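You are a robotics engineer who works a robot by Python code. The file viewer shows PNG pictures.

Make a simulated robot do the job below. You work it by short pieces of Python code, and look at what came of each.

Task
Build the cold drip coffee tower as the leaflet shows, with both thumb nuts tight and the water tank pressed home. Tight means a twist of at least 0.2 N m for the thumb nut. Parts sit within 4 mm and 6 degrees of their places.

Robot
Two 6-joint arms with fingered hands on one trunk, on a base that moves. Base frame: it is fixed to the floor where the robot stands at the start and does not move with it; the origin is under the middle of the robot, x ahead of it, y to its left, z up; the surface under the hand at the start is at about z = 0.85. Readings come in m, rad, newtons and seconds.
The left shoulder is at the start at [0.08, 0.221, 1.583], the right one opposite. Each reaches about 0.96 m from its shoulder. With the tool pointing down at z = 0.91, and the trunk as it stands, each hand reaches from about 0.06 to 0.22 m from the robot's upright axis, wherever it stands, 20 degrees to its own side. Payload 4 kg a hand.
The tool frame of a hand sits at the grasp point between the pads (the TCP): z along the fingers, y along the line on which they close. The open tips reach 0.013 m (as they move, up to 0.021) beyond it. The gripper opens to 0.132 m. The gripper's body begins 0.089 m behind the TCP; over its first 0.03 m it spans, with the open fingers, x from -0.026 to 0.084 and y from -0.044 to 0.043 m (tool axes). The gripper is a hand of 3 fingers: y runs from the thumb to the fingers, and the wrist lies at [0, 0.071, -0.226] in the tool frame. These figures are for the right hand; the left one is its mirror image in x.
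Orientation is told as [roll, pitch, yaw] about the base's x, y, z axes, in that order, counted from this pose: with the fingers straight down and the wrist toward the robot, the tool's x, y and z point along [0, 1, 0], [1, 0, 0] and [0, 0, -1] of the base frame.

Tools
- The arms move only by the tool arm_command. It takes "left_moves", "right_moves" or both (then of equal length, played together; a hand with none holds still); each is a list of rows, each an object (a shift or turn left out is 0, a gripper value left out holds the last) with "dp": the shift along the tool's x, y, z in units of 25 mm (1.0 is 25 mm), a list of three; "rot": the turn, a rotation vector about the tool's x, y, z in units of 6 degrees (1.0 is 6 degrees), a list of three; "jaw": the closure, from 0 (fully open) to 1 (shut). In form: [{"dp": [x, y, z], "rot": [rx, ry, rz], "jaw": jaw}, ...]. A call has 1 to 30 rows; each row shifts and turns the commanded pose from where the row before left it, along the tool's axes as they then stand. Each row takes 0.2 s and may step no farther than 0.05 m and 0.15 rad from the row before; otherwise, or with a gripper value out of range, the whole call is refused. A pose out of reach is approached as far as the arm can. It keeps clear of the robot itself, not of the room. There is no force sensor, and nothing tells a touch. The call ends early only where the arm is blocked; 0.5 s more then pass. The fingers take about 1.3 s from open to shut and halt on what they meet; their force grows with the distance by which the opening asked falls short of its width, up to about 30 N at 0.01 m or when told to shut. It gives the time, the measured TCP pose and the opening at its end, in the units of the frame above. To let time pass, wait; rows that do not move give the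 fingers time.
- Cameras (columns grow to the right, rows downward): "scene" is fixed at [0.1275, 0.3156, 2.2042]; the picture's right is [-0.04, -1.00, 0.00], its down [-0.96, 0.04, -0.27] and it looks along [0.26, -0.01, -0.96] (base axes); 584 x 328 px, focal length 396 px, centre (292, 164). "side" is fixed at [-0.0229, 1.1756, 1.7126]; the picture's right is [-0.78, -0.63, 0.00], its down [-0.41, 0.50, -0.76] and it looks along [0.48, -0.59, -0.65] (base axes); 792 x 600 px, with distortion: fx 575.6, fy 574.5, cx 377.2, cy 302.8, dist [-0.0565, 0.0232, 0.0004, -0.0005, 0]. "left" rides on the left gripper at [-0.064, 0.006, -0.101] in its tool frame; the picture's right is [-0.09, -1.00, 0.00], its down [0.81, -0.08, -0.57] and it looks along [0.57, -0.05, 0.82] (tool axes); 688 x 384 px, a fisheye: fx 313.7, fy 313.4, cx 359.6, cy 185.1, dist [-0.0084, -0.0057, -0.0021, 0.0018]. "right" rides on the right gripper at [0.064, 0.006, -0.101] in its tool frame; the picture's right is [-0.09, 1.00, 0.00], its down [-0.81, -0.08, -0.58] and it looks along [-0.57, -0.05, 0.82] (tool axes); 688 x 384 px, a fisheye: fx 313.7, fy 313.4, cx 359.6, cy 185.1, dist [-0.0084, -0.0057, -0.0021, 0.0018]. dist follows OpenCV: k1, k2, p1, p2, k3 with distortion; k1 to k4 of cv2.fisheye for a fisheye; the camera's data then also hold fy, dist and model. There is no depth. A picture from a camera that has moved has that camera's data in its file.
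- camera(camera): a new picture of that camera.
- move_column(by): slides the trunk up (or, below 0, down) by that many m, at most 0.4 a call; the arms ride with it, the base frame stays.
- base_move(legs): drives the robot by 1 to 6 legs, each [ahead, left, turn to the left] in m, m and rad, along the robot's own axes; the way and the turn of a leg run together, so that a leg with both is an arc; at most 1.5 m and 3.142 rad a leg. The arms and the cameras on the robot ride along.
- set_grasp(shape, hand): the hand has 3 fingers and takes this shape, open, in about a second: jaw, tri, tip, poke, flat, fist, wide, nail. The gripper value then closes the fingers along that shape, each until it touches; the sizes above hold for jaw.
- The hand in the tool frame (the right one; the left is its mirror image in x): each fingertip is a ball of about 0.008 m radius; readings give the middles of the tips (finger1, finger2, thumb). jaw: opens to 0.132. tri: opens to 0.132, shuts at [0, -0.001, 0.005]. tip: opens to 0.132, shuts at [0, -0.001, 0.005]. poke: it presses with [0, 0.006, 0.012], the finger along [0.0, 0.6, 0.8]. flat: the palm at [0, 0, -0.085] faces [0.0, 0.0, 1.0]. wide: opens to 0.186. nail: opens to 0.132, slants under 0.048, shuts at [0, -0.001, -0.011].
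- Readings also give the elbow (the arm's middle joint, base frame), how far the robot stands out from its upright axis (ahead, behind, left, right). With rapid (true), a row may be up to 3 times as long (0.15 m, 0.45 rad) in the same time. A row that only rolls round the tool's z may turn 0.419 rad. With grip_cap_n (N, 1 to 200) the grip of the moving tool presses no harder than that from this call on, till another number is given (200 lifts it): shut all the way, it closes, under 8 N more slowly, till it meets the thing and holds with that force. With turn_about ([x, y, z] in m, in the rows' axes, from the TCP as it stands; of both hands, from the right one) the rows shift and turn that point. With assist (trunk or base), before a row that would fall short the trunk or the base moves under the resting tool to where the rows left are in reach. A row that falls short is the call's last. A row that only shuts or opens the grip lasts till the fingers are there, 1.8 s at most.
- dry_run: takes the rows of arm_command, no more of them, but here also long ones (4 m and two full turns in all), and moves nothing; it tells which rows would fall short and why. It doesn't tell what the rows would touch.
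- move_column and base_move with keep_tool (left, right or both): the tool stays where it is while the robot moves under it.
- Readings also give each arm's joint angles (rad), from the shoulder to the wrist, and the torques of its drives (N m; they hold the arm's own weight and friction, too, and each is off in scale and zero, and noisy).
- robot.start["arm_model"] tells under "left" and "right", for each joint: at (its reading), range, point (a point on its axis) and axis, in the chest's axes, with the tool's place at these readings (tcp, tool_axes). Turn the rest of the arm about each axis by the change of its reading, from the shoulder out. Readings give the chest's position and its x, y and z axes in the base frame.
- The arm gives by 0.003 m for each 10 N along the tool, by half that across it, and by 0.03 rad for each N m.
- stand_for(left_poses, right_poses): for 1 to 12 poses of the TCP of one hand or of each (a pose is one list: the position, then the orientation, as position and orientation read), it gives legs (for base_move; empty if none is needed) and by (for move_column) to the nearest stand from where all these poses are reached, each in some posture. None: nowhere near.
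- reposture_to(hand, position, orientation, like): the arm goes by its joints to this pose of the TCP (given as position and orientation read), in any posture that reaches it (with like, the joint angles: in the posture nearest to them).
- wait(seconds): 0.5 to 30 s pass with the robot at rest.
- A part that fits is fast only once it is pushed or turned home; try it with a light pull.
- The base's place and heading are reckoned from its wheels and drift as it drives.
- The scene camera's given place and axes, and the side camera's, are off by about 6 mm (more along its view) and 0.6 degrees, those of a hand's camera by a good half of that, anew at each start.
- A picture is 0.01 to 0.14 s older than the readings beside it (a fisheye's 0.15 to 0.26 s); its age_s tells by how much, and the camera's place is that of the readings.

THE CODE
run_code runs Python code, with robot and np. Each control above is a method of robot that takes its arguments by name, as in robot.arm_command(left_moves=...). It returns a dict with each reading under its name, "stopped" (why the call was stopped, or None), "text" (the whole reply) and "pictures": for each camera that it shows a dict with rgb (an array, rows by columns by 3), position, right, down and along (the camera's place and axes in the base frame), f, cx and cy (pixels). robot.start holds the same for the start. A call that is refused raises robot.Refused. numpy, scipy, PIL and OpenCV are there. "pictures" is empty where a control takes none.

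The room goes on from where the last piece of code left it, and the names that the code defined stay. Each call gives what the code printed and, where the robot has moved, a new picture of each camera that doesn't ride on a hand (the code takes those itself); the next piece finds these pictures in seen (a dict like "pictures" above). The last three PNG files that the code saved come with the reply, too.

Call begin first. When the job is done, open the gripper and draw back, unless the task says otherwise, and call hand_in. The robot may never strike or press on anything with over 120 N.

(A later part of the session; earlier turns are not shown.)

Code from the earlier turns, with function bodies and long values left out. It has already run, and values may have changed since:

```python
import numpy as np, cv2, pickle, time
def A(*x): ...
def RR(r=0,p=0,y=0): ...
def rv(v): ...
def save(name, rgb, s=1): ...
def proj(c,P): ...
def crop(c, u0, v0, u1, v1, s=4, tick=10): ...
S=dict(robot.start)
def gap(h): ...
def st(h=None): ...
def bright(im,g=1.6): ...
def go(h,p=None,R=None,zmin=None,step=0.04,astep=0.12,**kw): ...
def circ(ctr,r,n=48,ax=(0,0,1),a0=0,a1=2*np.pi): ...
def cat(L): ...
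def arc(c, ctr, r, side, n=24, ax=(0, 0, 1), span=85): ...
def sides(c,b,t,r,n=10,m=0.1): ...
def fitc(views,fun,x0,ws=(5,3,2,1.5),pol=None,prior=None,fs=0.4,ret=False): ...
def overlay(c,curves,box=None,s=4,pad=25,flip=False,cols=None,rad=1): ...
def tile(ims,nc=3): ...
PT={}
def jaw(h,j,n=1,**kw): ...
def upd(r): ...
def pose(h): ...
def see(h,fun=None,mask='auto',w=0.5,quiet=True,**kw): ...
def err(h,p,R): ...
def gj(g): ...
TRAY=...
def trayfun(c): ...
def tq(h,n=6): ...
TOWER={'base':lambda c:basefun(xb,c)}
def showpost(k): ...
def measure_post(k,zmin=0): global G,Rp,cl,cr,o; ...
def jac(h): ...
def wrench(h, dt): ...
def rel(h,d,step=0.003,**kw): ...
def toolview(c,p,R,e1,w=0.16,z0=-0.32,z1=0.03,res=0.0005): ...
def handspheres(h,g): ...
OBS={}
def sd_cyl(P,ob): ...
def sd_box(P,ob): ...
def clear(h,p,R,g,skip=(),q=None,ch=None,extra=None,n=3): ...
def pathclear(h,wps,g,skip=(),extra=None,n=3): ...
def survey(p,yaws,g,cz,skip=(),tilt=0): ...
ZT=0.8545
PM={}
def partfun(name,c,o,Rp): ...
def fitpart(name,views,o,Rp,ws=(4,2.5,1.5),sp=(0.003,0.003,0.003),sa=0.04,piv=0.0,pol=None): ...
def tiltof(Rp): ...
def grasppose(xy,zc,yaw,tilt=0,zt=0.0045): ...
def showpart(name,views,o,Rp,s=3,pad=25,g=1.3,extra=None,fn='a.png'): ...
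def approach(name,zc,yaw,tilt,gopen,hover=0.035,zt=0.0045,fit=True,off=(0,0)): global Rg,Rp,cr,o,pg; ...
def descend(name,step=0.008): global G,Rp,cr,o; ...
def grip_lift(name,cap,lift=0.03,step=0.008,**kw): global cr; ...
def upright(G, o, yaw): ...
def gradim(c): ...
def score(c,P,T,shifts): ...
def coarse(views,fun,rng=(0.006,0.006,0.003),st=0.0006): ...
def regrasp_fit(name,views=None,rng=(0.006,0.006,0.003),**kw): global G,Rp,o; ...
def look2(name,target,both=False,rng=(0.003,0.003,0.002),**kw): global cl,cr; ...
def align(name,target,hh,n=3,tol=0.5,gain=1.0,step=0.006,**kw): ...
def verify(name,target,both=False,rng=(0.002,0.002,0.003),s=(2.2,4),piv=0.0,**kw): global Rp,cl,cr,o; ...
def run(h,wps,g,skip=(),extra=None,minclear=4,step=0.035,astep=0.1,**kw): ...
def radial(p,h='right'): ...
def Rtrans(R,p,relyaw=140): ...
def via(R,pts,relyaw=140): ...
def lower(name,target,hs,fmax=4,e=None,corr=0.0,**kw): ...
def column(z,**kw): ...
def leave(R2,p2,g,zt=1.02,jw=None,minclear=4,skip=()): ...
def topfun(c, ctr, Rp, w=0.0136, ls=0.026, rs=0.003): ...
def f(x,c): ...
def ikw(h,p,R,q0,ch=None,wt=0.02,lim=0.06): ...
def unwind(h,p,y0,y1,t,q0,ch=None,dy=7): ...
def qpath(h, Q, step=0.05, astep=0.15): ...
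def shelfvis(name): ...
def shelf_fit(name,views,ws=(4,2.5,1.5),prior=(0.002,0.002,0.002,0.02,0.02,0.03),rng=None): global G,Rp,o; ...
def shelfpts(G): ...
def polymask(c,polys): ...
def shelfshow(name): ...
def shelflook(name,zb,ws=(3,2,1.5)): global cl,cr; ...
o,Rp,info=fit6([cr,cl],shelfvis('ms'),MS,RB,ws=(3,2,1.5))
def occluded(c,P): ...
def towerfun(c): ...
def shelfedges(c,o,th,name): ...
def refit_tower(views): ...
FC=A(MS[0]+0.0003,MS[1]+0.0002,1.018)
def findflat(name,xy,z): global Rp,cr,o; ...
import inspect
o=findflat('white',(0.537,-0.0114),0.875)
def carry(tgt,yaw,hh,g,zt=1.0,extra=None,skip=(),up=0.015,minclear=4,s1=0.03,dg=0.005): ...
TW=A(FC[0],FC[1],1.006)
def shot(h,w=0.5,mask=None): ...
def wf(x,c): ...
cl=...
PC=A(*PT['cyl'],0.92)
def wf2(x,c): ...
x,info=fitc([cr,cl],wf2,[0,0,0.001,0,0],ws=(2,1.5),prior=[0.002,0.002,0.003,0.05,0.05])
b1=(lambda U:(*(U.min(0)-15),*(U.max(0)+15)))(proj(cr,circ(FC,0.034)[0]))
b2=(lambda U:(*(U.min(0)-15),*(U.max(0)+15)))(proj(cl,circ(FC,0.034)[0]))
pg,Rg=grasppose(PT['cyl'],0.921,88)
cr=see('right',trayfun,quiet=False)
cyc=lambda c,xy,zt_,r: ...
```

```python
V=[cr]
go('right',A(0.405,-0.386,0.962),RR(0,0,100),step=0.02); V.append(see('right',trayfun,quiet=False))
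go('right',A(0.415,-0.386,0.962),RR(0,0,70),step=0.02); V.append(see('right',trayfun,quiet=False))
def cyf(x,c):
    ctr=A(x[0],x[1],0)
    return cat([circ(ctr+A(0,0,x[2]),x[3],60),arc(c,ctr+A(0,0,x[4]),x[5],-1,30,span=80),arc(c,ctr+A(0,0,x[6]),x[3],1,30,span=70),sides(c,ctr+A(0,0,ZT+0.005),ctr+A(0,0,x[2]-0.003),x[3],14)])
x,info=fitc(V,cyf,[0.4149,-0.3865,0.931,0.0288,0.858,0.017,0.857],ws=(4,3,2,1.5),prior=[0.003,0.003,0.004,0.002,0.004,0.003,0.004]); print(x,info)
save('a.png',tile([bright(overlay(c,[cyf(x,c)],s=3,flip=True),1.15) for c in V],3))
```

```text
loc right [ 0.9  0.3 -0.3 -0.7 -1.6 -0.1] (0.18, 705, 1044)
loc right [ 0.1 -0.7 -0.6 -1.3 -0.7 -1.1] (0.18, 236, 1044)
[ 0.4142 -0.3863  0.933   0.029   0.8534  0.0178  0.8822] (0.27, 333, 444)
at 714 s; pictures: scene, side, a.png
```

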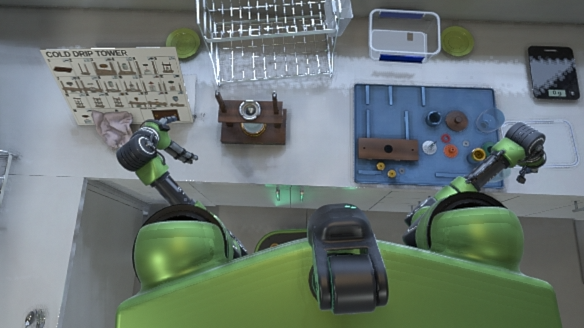

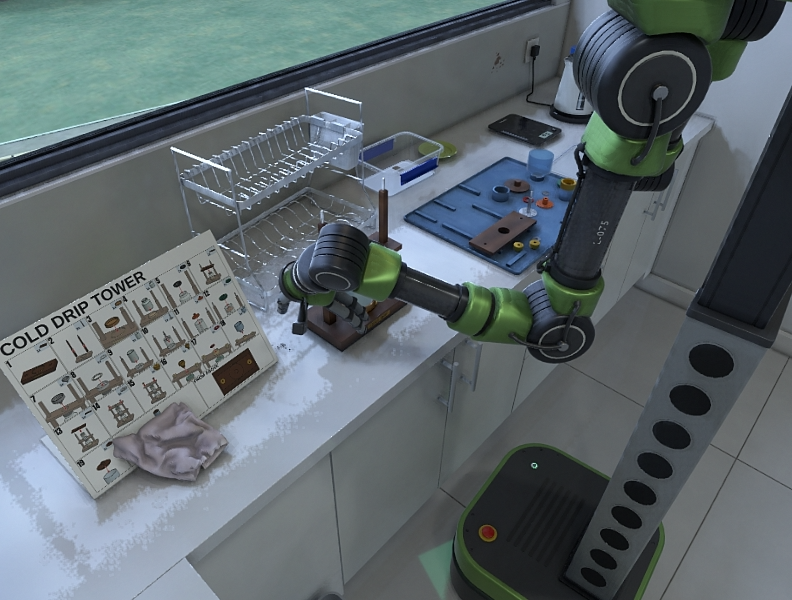

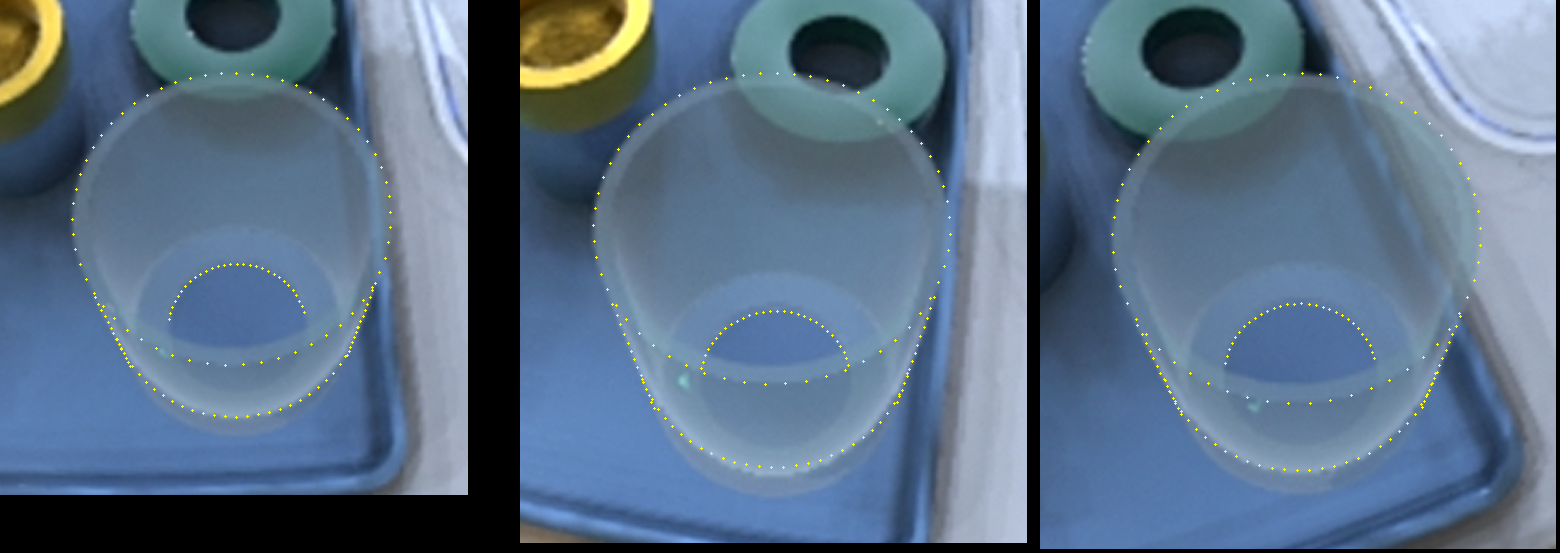

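```python
PT['cyl']=A(0.4142,-0.3863)
PM['cyl']=[('full',0.029,0.0785),('far',0.0178,-0.001),('side',0.029,0.005,0.074)]
pg,Rg=grasppose(PT['cyl'],0.919,90)
go('right',pg+A(0,0,0.035),Rg,jaw=gj(0.078),step=0.02)
print(pathclear('right',[(pg,Rg)],0.078,skip=['cyl']))
descend('cyl')
e=err('right',pg,Rg)[0]
if np.hypot(*e[:2])>1.0: rel('right',A(e[0],e[1],0)/1000); cr=see('right',trayfun); print(err('right',pg,Rg))
p,R=pose('right'); G=(R.T@(o-p),R.T@Rp); print(G[0])
grip_lift('cyl',14,lift=0.04,piv=0.065)
```

```text
[(24.2, 'valve', 'finger'), (76.0, 'green', 'finger'), (107.8, 'w2', 'finger')]
loc right [ 0.4  0.5 -0.3  1.5 -0.4  0.7] (0.23, 325, 1044)
err (array([-0.1706,  1.448 ,  0.489 ]), array([-0.2399, -0.1205, -0.0915]))
(array([0.5071, 0.8504, 0.1544]), array([-0.2521, -0.1037, -0.0991]))
[-0.0006  0.0005  0.0688]
gap 0.0503 [[0.0122, 0.0331, 0.0051], [-0.0117, 0.0329, 0.0048], [-0.0002, -0.034, 0.0038]]
gap 0.0503
cyl in-hand change [-0.16 -0.52 -0.25] tilt [0.32 0.82] (0.2, 72, 106)
at 723 s; pictures: scene, side, a.png
```

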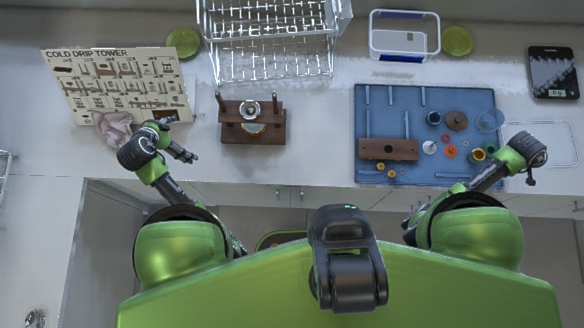

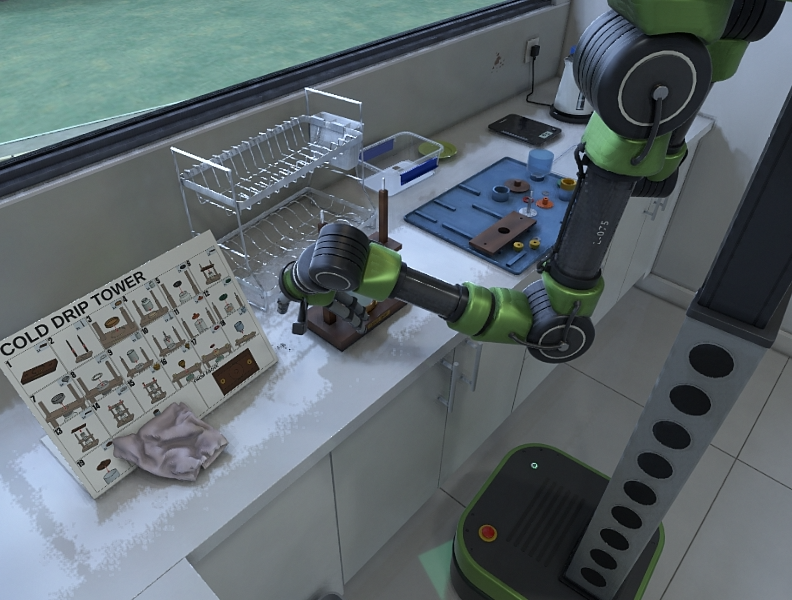

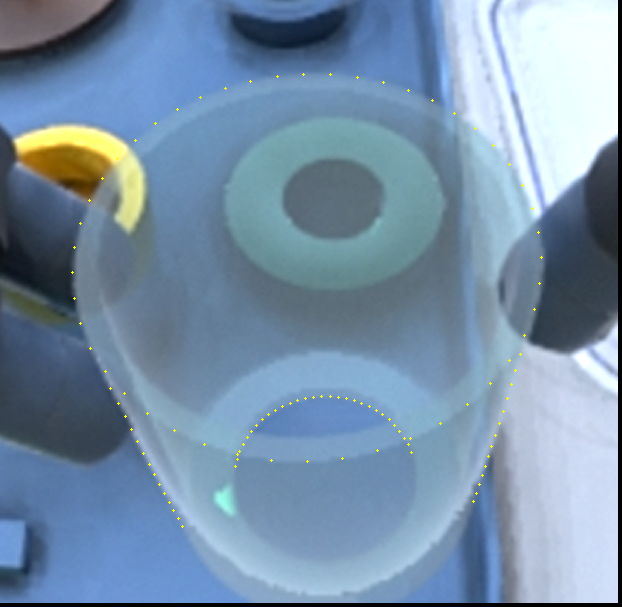

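```python
def loadcyl(G,r,z0,z1,rs=0.004,n=10):
    L=[]
    for z in np.linspace(z0+rs,z1-rs,max(2,int((z1-z0)/0.02)+1)):
        for a in np.arange(n)*2*np.pi/n: L.append((*(G[0]+G[1]@A((r-rs)*np.cos(a),(r-rs)*np.sin(a),z)),rs))
    return L
rel('right',A(0,0,0.07),0.02)
column(1.58,keep_tool='right')
TC=A(FC[0],FC[1],1.010)
carry(TC,128,0.022,0.052,zt=1.07,extra=loadcyl(G,0.029,0,0.078))
e=look2('cyl',TC,both=False,piv=0.065)
showpart('cyl',[cr,cl],o,Rp,s=[3,5],pad=35); st('left')
```

```text
chest [0.0776, 0.2689, 1.5755]
plan True [-0.79  0.72  0.    0.98 -0.69 -1.75 -1.55] [(14.0, 'funnelT', 'load'), (28.2, 'postL', 'finger'), (30.0, 'msT', 'load')]
cyl in-hand change [-0.15 -0.1   0.36] tilt [ 0.04 -0.5 ] (0.25, 55, 106)
  offset [ 0.51 -0.35 22.23] loc (0.28, 156, 340) (0.28, 283, 453) gap 0.0502
left p [0.5299 0.651  1.1168] rpy [  25.2    0.1 -155.3] gap 0.1321 q [0.674, -0.042, 0.0, 2.086, -2.642, 1.398, -0.003] t 737.2 stopped None
at 737 s; pictures: scene, side, a.png
```

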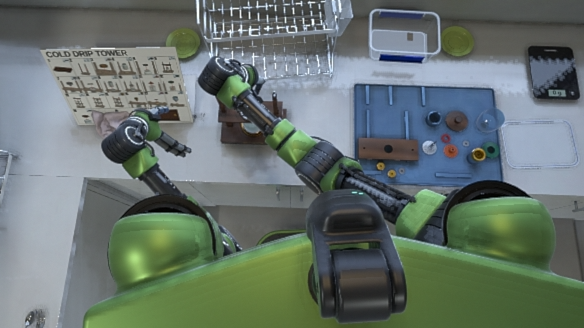

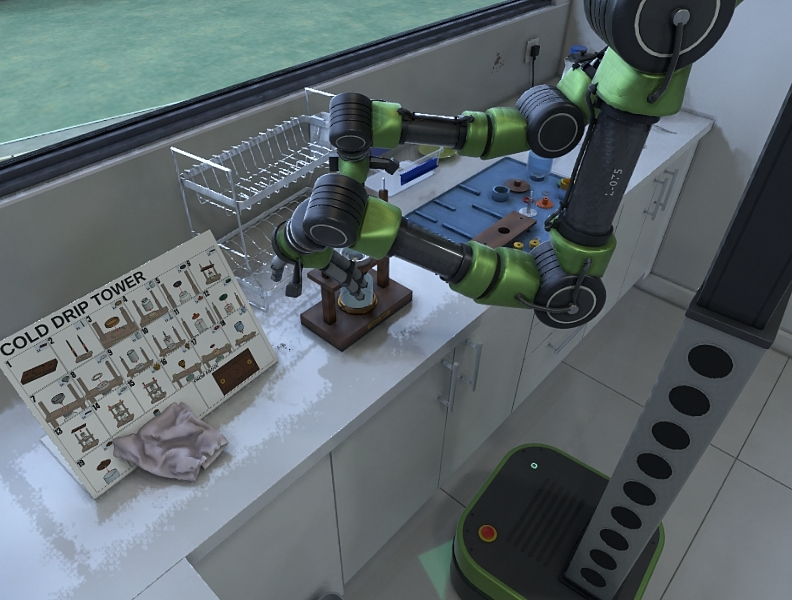

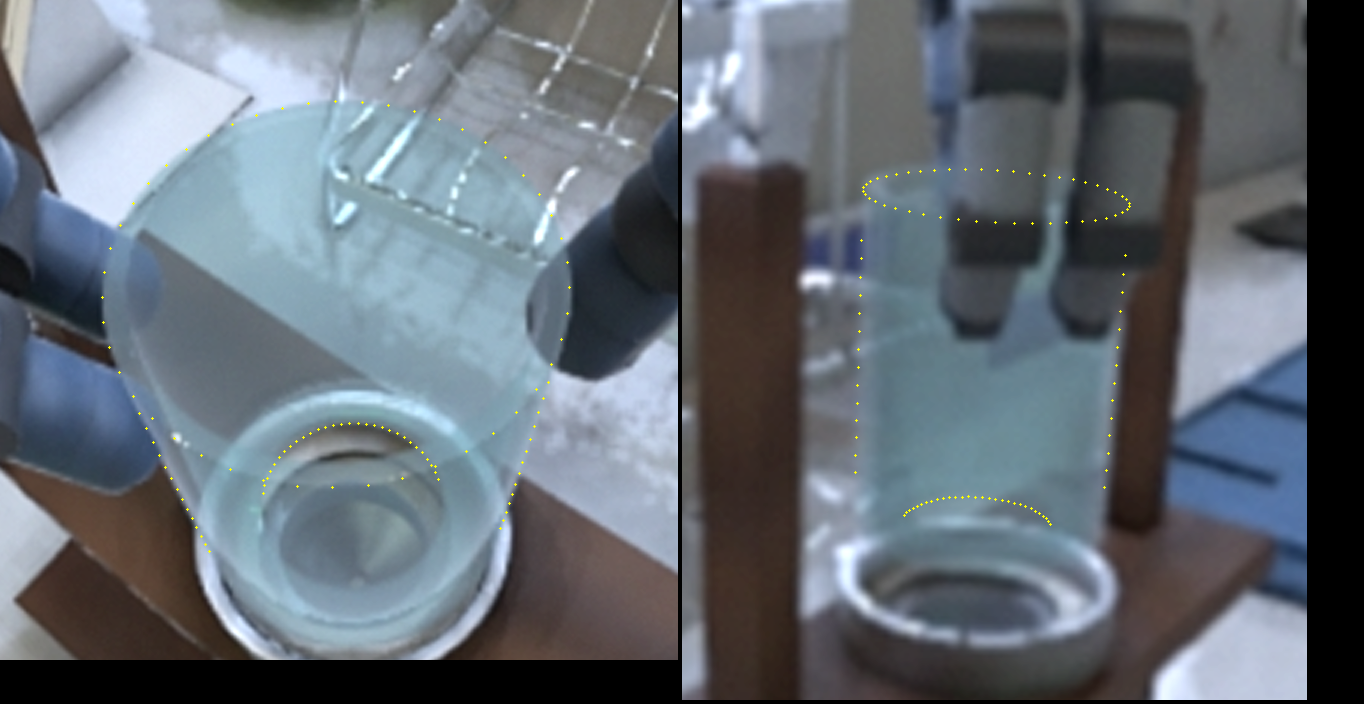

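```python
e=look2('cyl',TC,both=True,piv=0.065)
e=align('cyl',TC,0.0115,n=2,tol=0.4,both=True,piv=0.065)
e=lower('cyl',TC,[0.007,0.003],fmax=2.5,both=True,piv=0.065)
showpart('cyl',[cr,cl],o,Rp,s=[3,5],pad=35)
```

```text
cyl in-hand change [ 0.39  0.06 -0.83] tilt [ 0.1  -0.46] (0.29, 91, 212)
  offset [ 0.07 -0.58 23.13] loc (0.27, 155, 340) (0.27, 295, 453) gap 0.0502
cyl in-hand change [ 1.24 -0.08 -1.8 ] tilt [0.44 0.04] (0.52, 84, 212)
  offset [-1.35 -1.51 13.72] loc (0.26, 143, 340) (0.28, 294, 453) gap 0.0502
cyl in-hand change [ 0.36 -0.31  1.63] tilt [0.5  0.99] (0.54, 81, 212)
  offset [ 0.19 -0.51 10.32] loc (0.23, 148, 340) (0.3, 286, 453) gap 0.0502
cyl in-hand change [-0.7   0.42 -0.5 ] tilt [ 0.53 -0.07] (0.34, 79, 212)
  offset [0.28 0.02 7.49] loc (0.23, 144, 340) (0.3, 288, 453) gap 0.0502
  force [-0.3 -1.6  1. ]
cyl in-hand change [ 0.1  -0.39  0.6 ] tilt [0.43 0.26] (0.36, 116, 212)
  offset [-0.03  0.19  2.39] loc (0.27, 155, 340) (0.32, 292, 453) gap 0.0502
  force [-1.5 -2.2  0.4]
at 747 s; pictures: scene, side, a.png
```

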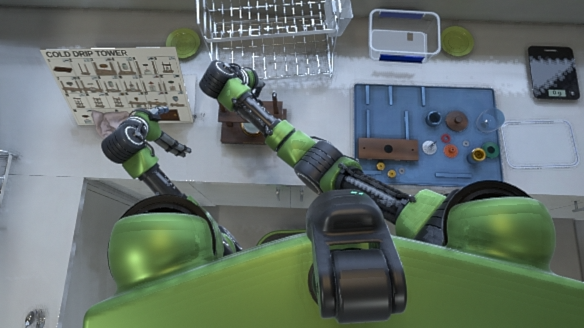

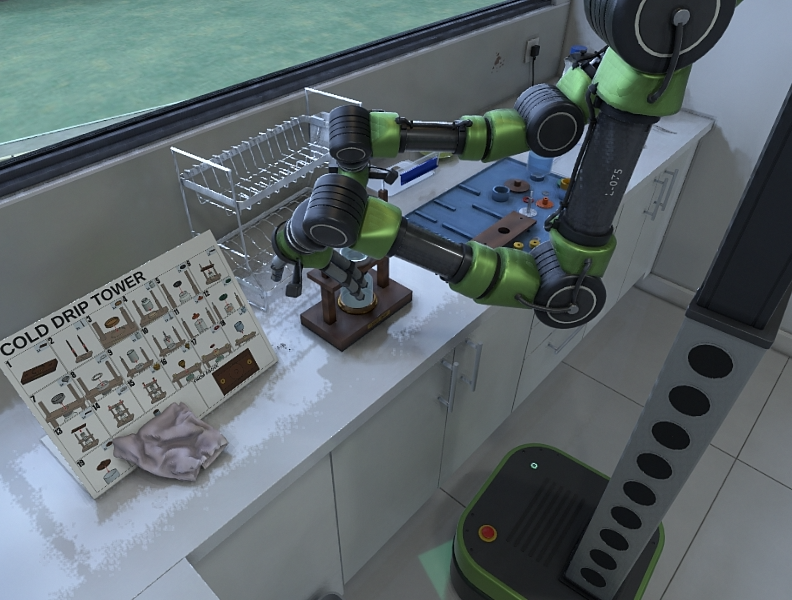

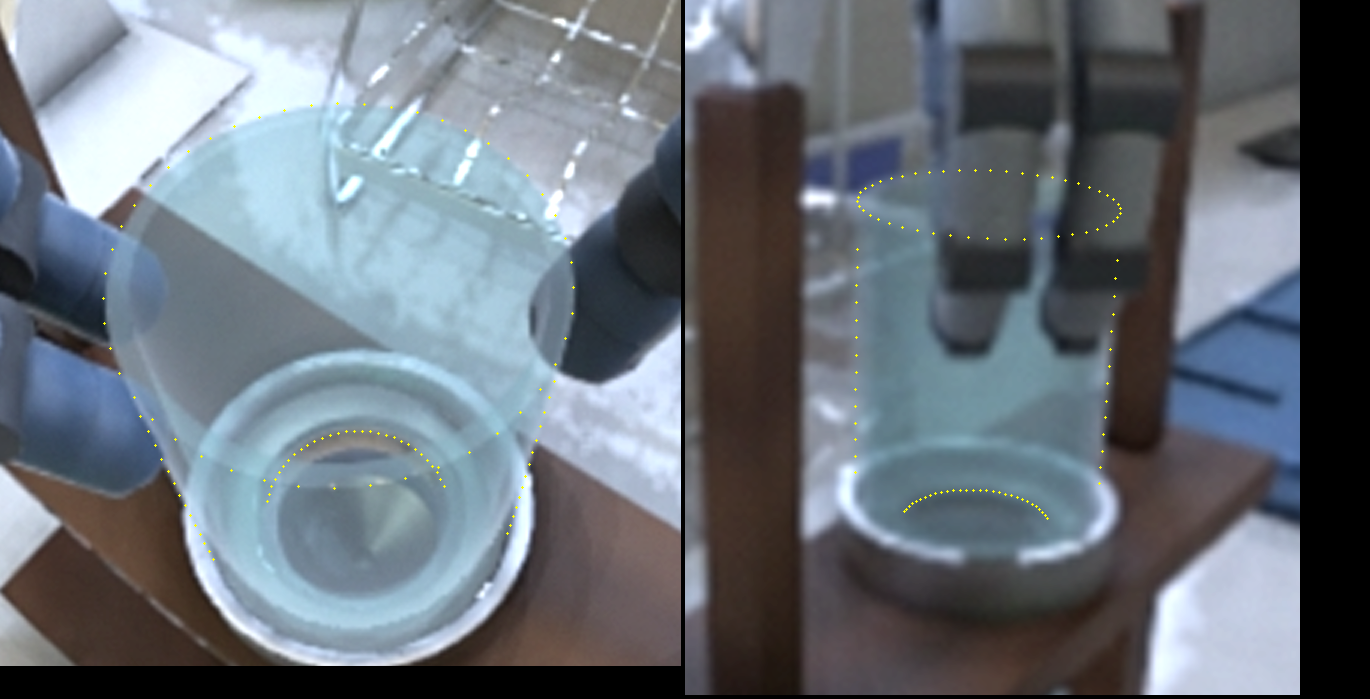

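```python
T0=tq('right',3)
for k in range(4):
    rel('right',A(0,0,-0.0015),0.002); e=look2('cyl',TC,both=True,piv=0.065,rng=(0.001,0.001,0.001)); w=wrench('right',tq('right',2)-T0); print('  TCP',pose('right')[0],'force',np.round(w[:3],1))
    if w[2]<-2.5: break
showpart('cyl',[cr,cl],o,Rp,s=[3,5],pad=35)
```

```text
cyl in-hand change [ 0.01  0.14 -0.23] tilt [0.39 0.22] (0.32, 109, 212)
  offset [0.12 0.09 2.34] loc (0.33, 116, 340) (0.34, 282, 453) gap 0.0494
  TCP [0.6306 0.4393 1.0802] force [-0.1 -0.3 -3. ]
at 751 s; pictures: scene, side, a.png
```

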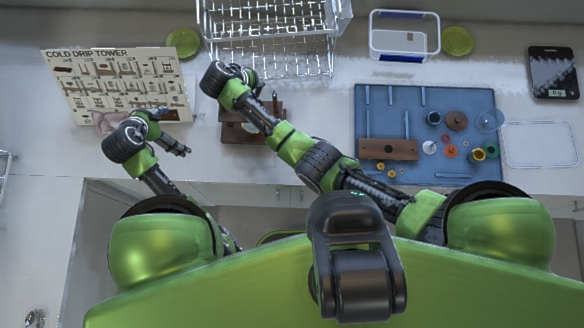

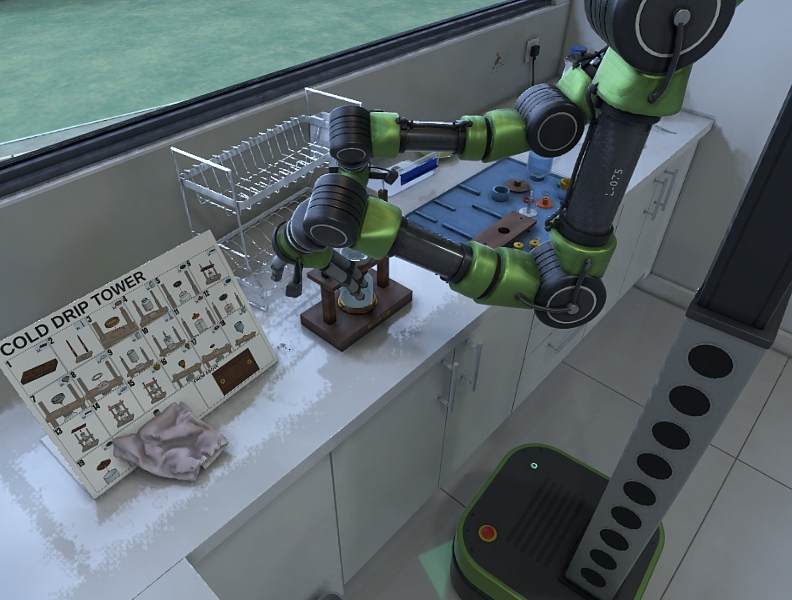

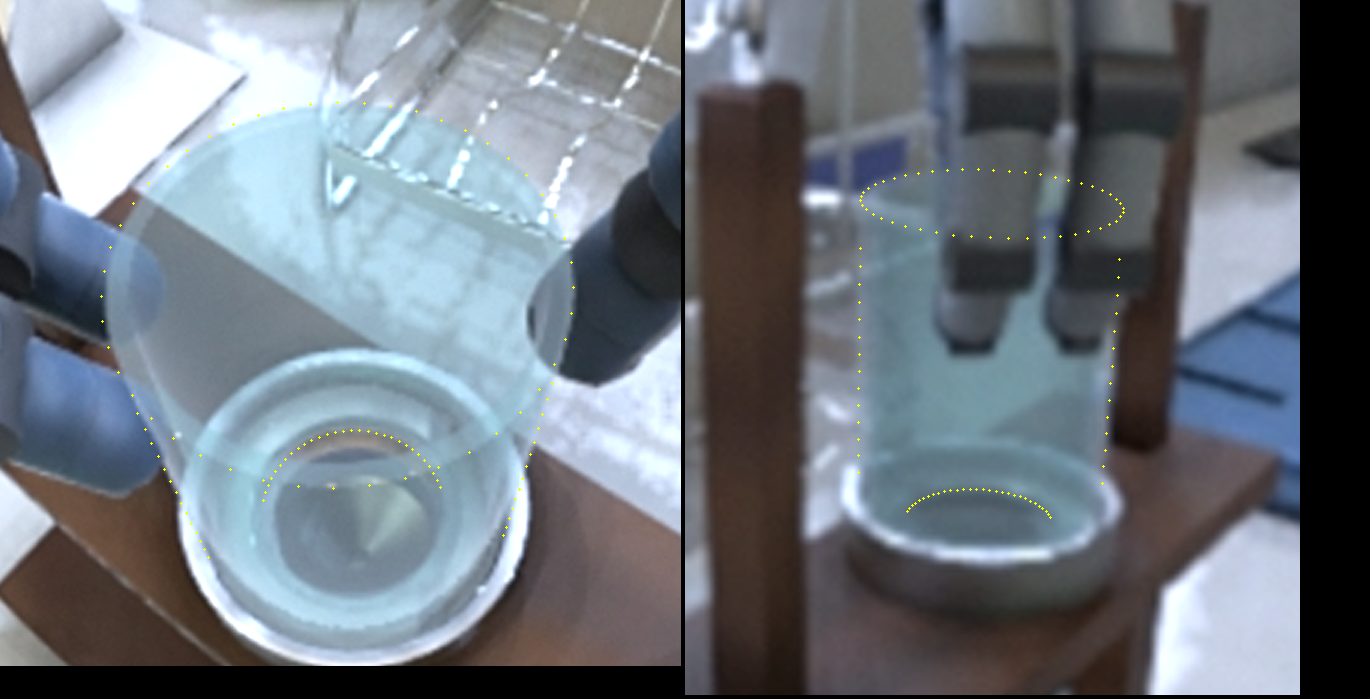

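```python
jaw('right',gj(0.068)); rel('right',A(0,0,0.034),0.008)
TC=A(FC[0],FC[1],1.011)
verify('cyl',TC,both=True,piv=0.04,s=(3,5))
print(pose('right')[0])
print(radial(A(*PT['filter'],0.9)))
for cz in (1.50,): survey(A(*PT['filter'],0.92),range(60,150,15),0.03,cz,skip=['filter'])
print(PM.get('filter'),OBS['filter'])
```

```text
cyl rests at [-0.2   0.03  1.69] z 1.0127 tilt [-0.2  -0.06] (0.33, 129, 212)
[0.6312 0.4392 1.113 ]
-32.35321213170067
1.5 60 [ 0.41  0.16  0.    1.54 -0.71 -1.75 -1.57] [(37.1, 'ts', 'finger'), (54.9, 'orange', 'finger'), (63.2, 'holderF', 'finger')]
1.5 75 [ 0.41  0.11  0.    1.61 -0.69 -1.59 -1.78] [(37.6, 'ts', 'finger'), (53.7, 'orange', 'finger'), (61.3, 'red', 'finger')]
1.5 90 [ 0.42  0.06  0.    1.66 -0.63 -1.43 -1.99] [(38.0, 'ts', 'finger'), (54.2, 'orange', 'finger'), (58.9, 'red', 'finger')]
1.5 105 [ 0.44  0.02  0.    1.71 -0.54 -1.28 -2.24] [(37.2, 'ts', 'finger'), (56.3, 'orange', 'finger'), (57.5, 'red', 'finger')]
1.5 120 [ 0.48 -0.01  0.    1.75 -0.39 -1.15 -2.52] [(37.2, 'ts', 'finger'), (57.1, 'red', 'finger'), (59.7, 'orange', 'finger')]
1.5 135 [ 0.53 -0.03  0.    1.77 -0.19 -1.07 -2.85] [(37.9, 'ts', 'finger'), (58.0, 'red', 'finger'), (61.6, 'holderF', 'finger')]
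None (np.float64(0.5243988574186046), np.float64(-0.18374744609859933), 0.005, 0.85, 0.926)
at 754 s; pictures: scene, side, a.png
```

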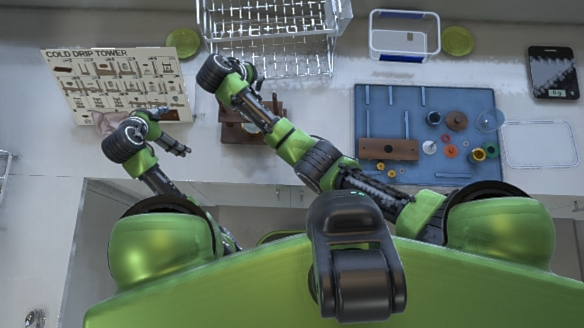

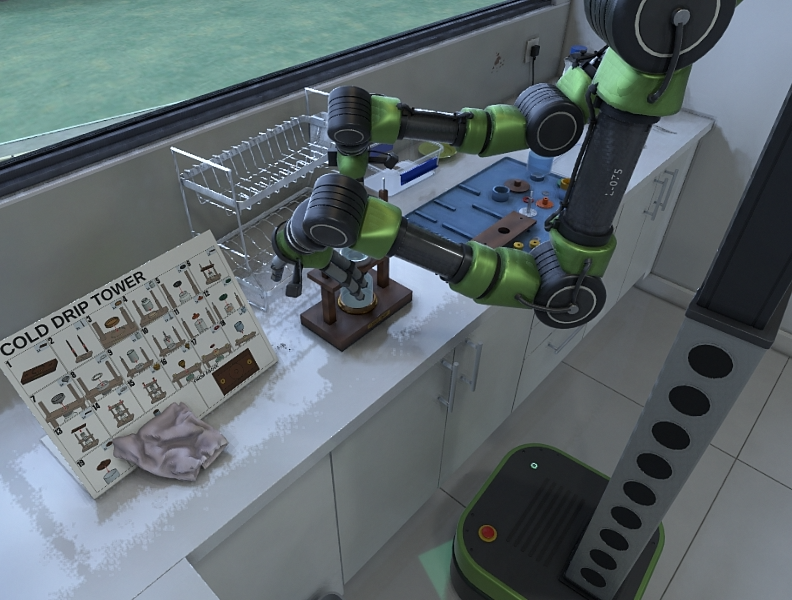

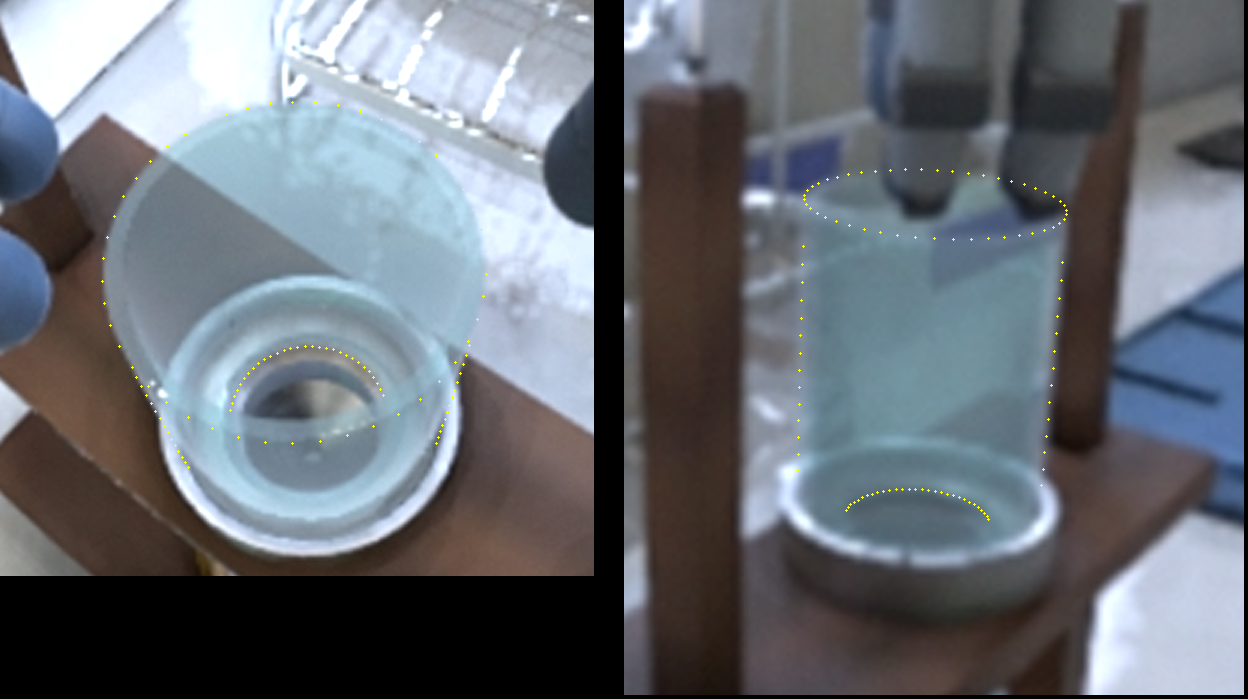

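```python
CYT=1.090
OBS['cylT']=(FC[0],FC[1],0.029,1.01,CYT)
TOWER['cyltop']=lambda c: circ(A(FC[0],FC[1],CYT),0.029,40)
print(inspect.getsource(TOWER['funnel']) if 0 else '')
pg,Rg=grasppose(PT['filter'],0.918,100)
leave(Rg,pg+A(0,0,0.07),0.068,zt=1.04)
column(1.52,keep_tool='right')
ims=[]
for shp in ('tip','tri','nail'):
    upd(robot.set_grasp(shape=shp,hand='right'))
    for j in (0.75,0.88,1.0):
        jaw('right',j,grip_cap_n=10); upd(robot.wait(seconds=0.5)); print(shp,j,gap('right'),S['right_fingertips'])
    c=shot('right',0); ims.append(bright(crop(c,190,40,520,280,s=1.8,tick=0)[::-1,::-1],1.1))
save('a.png',tile(ims,3))
```

```text
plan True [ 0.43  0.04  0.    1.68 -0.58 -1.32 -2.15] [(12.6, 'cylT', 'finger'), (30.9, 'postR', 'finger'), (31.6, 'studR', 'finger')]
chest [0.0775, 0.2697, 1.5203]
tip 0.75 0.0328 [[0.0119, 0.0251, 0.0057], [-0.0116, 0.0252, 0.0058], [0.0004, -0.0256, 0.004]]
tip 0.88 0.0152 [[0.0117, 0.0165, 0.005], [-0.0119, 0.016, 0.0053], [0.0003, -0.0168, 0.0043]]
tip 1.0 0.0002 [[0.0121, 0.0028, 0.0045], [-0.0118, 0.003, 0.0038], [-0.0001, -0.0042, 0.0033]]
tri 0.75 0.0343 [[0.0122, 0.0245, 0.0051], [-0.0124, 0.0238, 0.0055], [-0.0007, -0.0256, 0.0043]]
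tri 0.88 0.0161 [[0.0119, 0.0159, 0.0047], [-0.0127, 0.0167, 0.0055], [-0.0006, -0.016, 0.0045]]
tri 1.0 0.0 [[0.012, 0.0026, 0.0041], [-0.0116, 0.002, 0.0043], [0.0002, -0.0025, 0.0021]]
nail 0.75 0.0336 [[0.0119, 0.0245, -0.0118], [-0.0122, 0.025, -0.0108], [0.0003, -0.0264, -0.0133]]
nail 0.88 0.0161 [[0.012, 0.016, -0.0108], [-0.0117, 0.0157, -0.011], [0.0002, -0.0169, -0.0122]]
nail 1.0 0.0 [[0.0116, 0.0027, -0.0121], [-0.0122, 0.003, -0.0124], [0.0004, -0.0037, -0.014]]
at 785 s; pictures: scene, side, a.png
```

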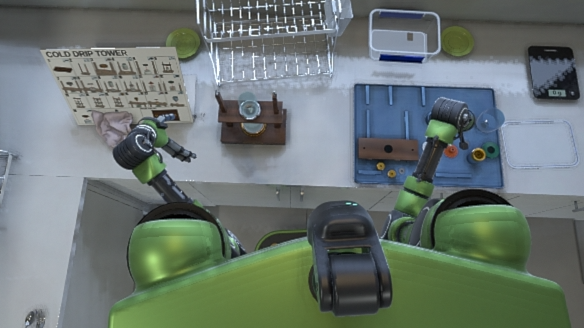

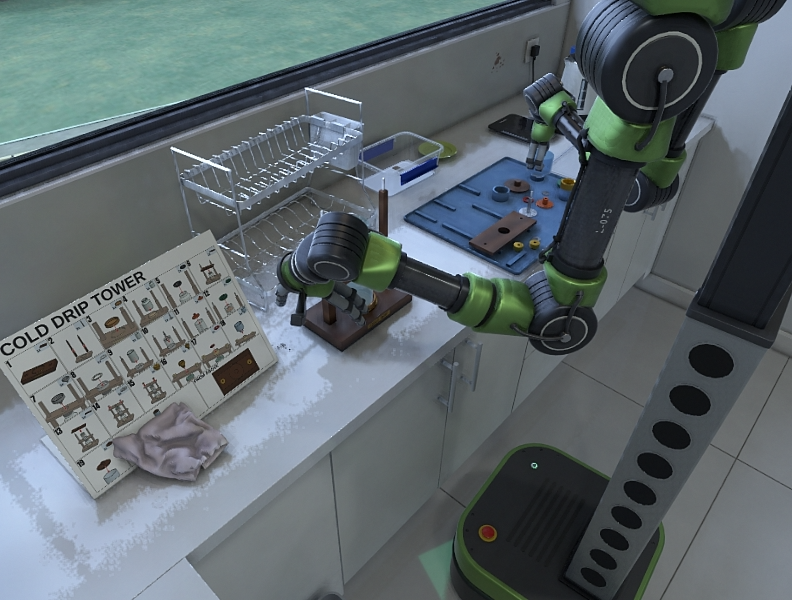

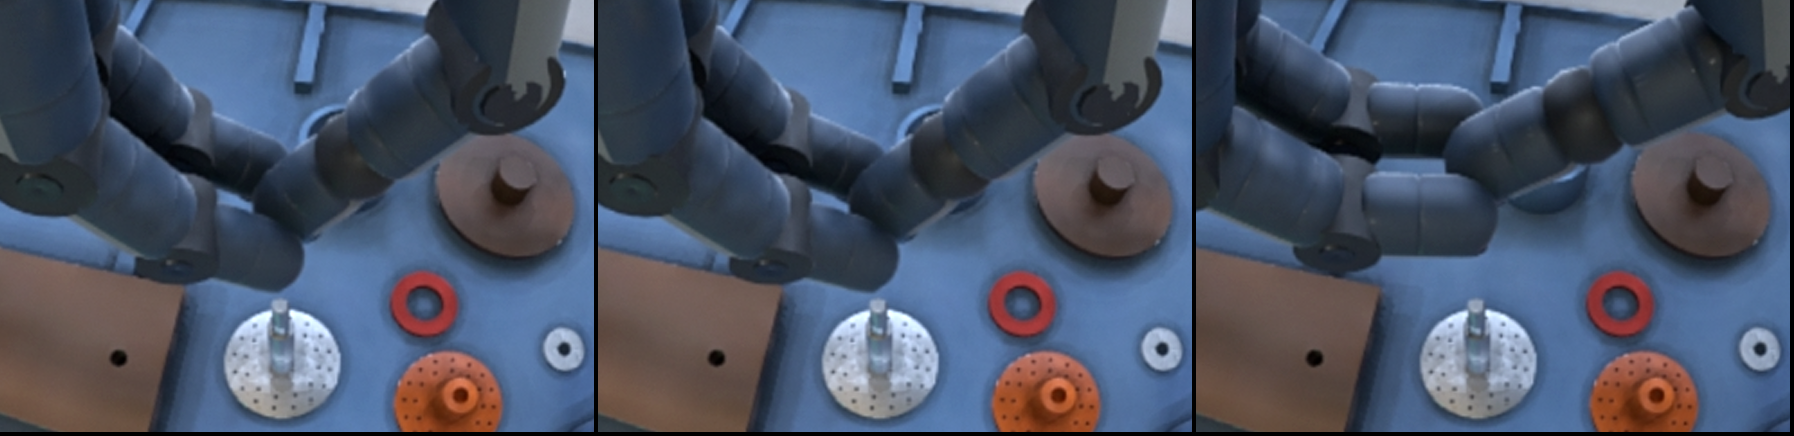

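```python
upd(robot.set_grasp(shape='tip',hand='right')); jaw('right',gj(0.09))
V=[]
for p_,y_ in (((0.53,-0.20,0.955),110),((0.545,-0.215,0.952),75),((0.53,-0.215,0.95),125)):
    run('right',[(A(*p_),RR(0,0,y_))],0.09,step=0.02); V.append(see('right',trayfun,quiet=False))
def ff(x,c):
    ctr=A(x[0],x[1],0); z=lambda h:ctr+A(0,0,h)
    return cat([circ(z(x[2]),x[3],48),sides(c,z(0.862),z(x[4]),x[5],14),sides(c,z(x[4]+0.002),z(x[6]-0.001),x[7],10),arc(c,z(x[6]),x[8],-1,10),arc(c,z(x[4]),x[5],1,10)])
xf,info=fitc(V,ff,[*PT['filter'],0.8565,0.0252,0.904,0.005,0.925,0.003,0.0028],ws=(3,2,1.5),prior=[0.002,0.002,0.002,0.001,0.003,0.001,0.003,0.001,0.001]); print(xf,info)
def of(x,c):
    ctr=A(x[0],x[1],0); z=lambda h:ctr+A(0,0,h)
    return cat([circ(z(x[2]),x[3],48),circ(z(x[4]),x[5],24),circ(z(x[4]),x[6],16)])
xo,info=fitc(V,of,[*PT['orange'],0.8565,0.0246,0.8735,0.0075,0.003],ws=(3,2,1.5),prior=[0.002,0.002,0.002,0.001,0.003,0.001,0.001]); print(xo,info)
save('a.png',tile([bright(overlay(c,[ff(xf,c)],s=3.5,flip=True,pad=12),1.05) for c in V],3))
save('b.png',tile([bright(overlay(c,[of(xo,c)],s=4,flip=True,pad=12),1.05) for c in V],3))
```

```text
plan True [ 0.48  0.05  0.    1.73 -0.48 -1.26 -2.37] [(32.3, 'filter', 'finger'), (68.4, 'ts', 'finger'), (75.5, 'orange', 'finger')]
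loc right [ 0.7  0.1  0.6 -1.4  3.2 -0.2] (0.18, 763, 1044)
plan True [ 0.45  0.2   0.    1.53 -0.69 -1.58 -1.81] [(23.7, 'filter', 'finger'), (66.0, 'valve', 'finger'), (67.5, 'ts', 'finger')]
loc right [ 0.6 -0.3  0.2 -0.5  1.  -0.6] (0.19, 614, 1044)
plan True [ 0.55  0.04  0.    1.73 -0.29 -1.12 -2.69] [(16.6, 'filter', 'finger'), (66.6, 'ts', 'finger'), (66.6, 'valve', 'finger')]
loc right [ 0.6  0.3  0.3 -0.6  1.4  0.7] (0.17, 664, 1044)
[ 0.5246 -0.1838  0.8563  0.0253  0.9033  0.0049  0.925   0.0029  0.0028] (0.17, 297, 348)
[ 0.5086 -0.258   0.8563  0.0246  0.8733  0.0075  0.0033] (0.11, 252, 264)
at 795 s; pictures: scene, side, a.png, b.png
```

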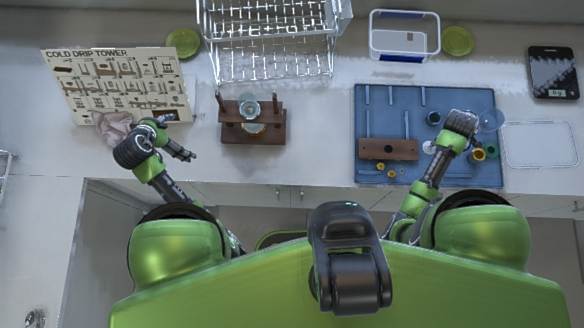

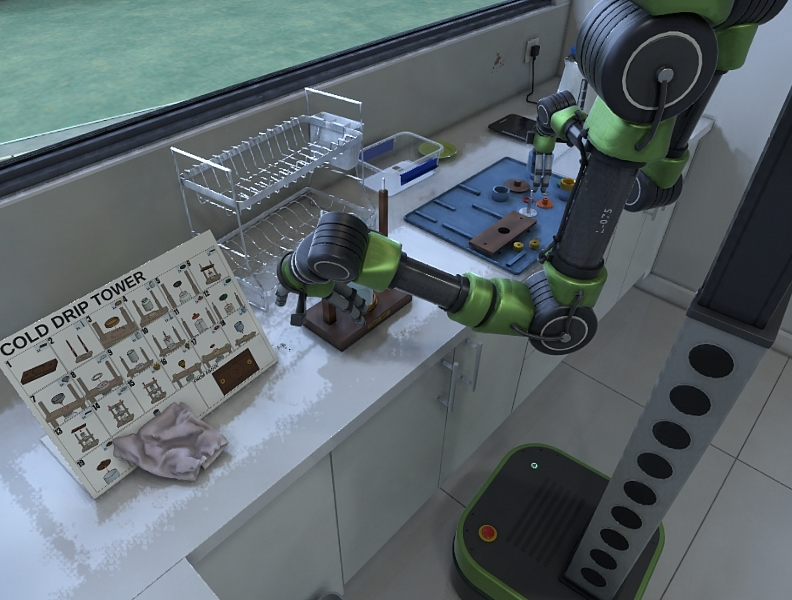

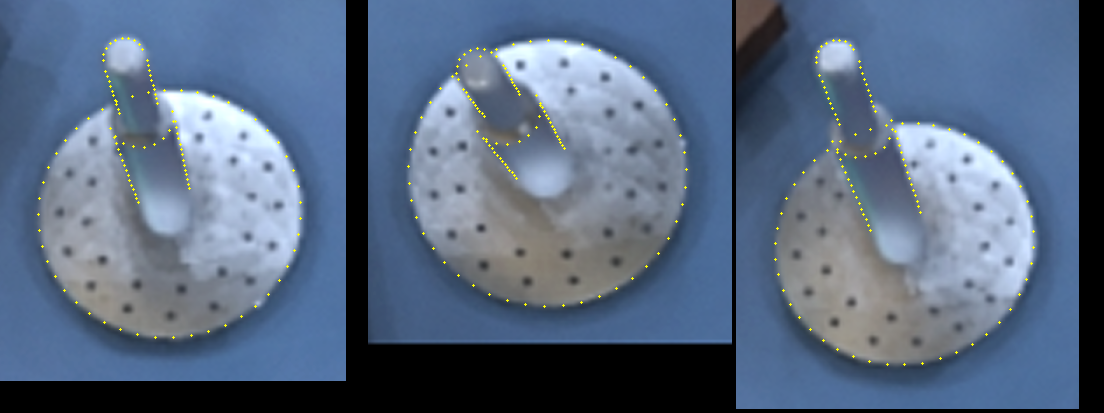

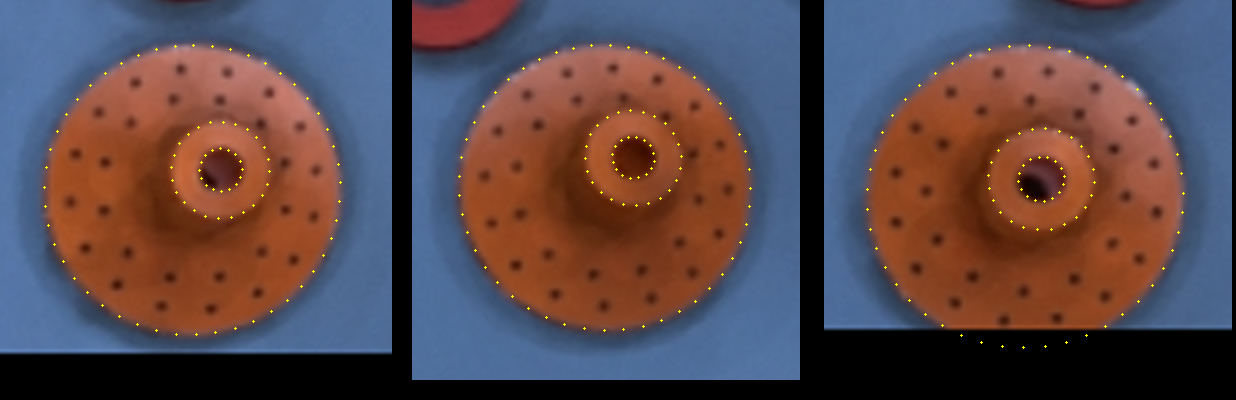

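```python
PT['filter']=xf[:2].copy(); PT['orange']=xo[:2].copy()
PM['filter']=[('full',0.0253,0.0018),('side',0.0049,0.008,0.047),('side',0.0029,0.051,0.069),('far',0.0027,0.0705)]
PM['orange']=[('full',0.0246,0.0018),('full',0.0075,0.0188),('full',0.0033,0.0188)]
pg,Rg=grasppose(PT['filter'],0.918,105); pg=pg-Rg@A(0.006,-0.0003,0)
run('right',[(pg+A(0,0,0.03),Rg,gj(0.022))],0.022,step=0.02)
descend('filter',step=0.006)
e=err('right',pg,Rg)[0]
if np.hypot(*e[:2])>0.7: rel('right',A(e[0],e[1],0)/1000); cr=see('right',trayfun); print(err('right',pg,Rg))
p,R=pose('right'); G=(R.T@(o-p),R.T@Rp); print(G[0],S['right_fingertips'])
showpart('filter',[cr],o,Rp,s=4,pad=50)
```

```text
plan True [ 0.43  0.04  0.    1.73 -0.54 -1.32 -2.24] [(11.6, 'filter', 'finger'), (68.4, 'ts', 'finger'), (74.6, 'orange', 'finger')]
loc right [ 1.7  0.2  0.2 -0.7  2.   0.2] (0.21, 776, 1044)
err (array([-0.3204, -0.0023, -1.0238]), array([-0.2401, -0.1833, -0.0226]))
[ 0.0062 -0.0006  0.069 ] [[0.012, 0.0195, 0.0052], [-0.0122, 0.0197, 0.0062], [0.0003, -0.0202, 0.0038]]
at 798 s; pictures: scene, side, a.png
```

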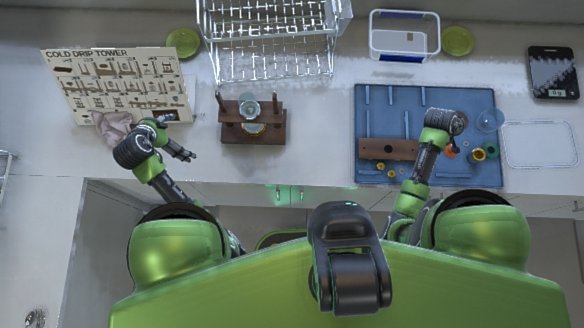

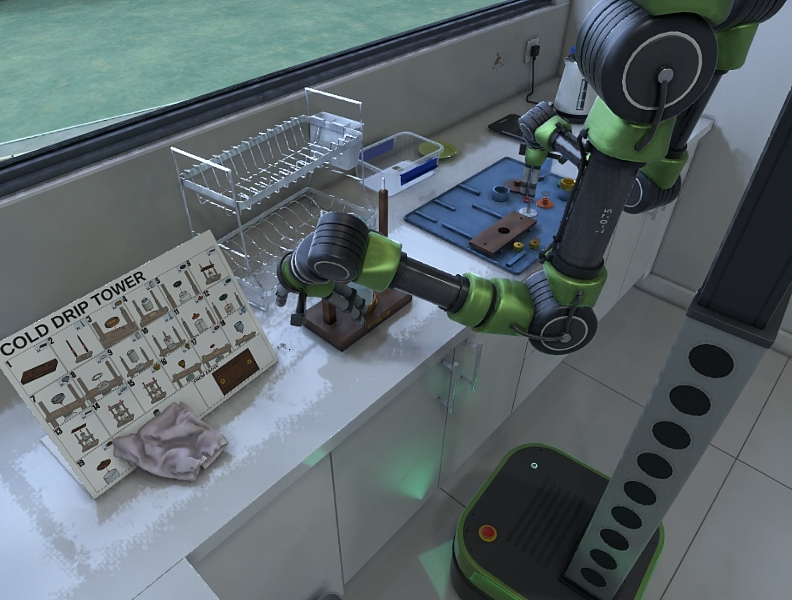

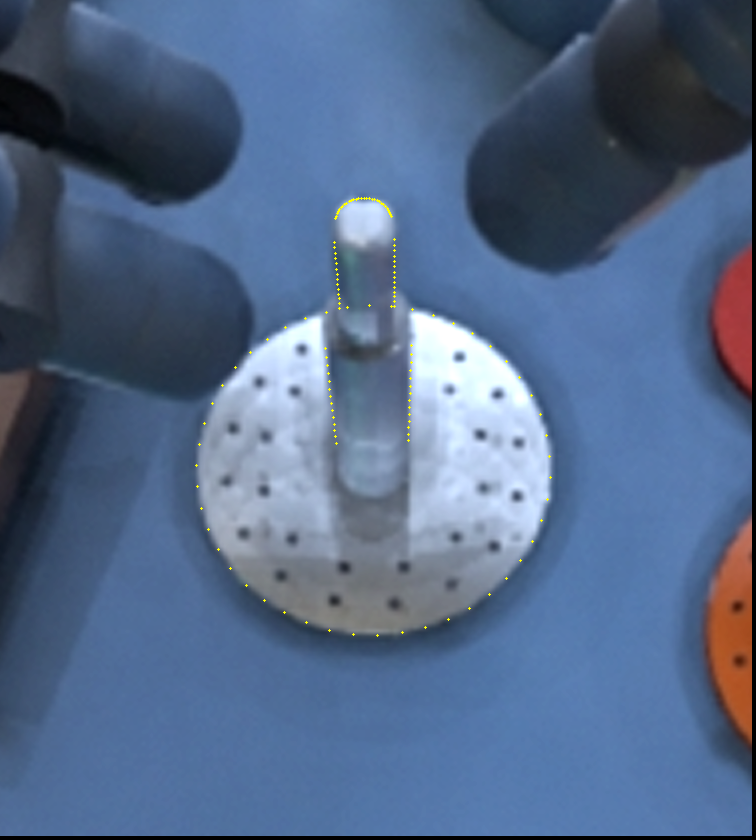

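```python
rel('right',A(0,0,-0.001)); cr=see('right',trayfun); p,R=pose('right'); G=(R.T@(o-p),R.T@Rp); print(G[0])
jaw('right',gj(0.010),grip_cap_n=7); print(S['right_fingertips'])
jaw('right',1.0,grip_cap_n=7); upd(robot.wait(seconds=0.5)); print(gap('right'),S['right_fingertips'])
TRAY.pop('filter',None); OBS.pop('filter',None)
cr=see('right',trayfun); regrasp_fit('filter',piv=0.064,sa=0.08); im1=bright(overlay(cr,[partfun('filter',cr,o,Rp)],box=(250,100,450,320),s=4,flip=True),1.05)
rel('right',A(0,0,0.012),0.004)
cr=see('right',trayfun); regrasp_fit('filter',piv=0.064,sa=0.08,rng=(0.006,0.006,0.012)); print(G[0],gap('right'),S['right_fingertips'])
save('a.png',tile([im1,bright(overlay(cr,[partfun('filter',cr,o,Rp)],box=(250,100,450,320),s=4,flip=True),1.05)],2))
```

```text
[ 0.0062 -0.0007  0.0685]
[[0.0124, 0.0123, 0.0056], [-0.0121, 0.013, 0.006], [-0.0001, -0.0144, 0.004]]
0.0 [[0.0119, 0.0081, 0.0052], [-0.0123, 0.0016, 0.0024], [0.0002, -0.0068, 0.0025]]
filter in-hand change [-2.22 -1.65 -1.36] tilt [-3.05  1.79] (0.12, 64, 134)
filter in-hand change [-1.11 -1.97 -0.49] tilt [-4.58  3.15] (0.11, 58, 134)
[ 0.0029 -0.0043  0.0667] 0.0 [[0.0121, 0.0067, 0.005], [-0.0123, 0.0016, 0.0024], [0.0004, -0.0079, 0.0032]]
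at 804 s; pictures: scene, side, a.png
```

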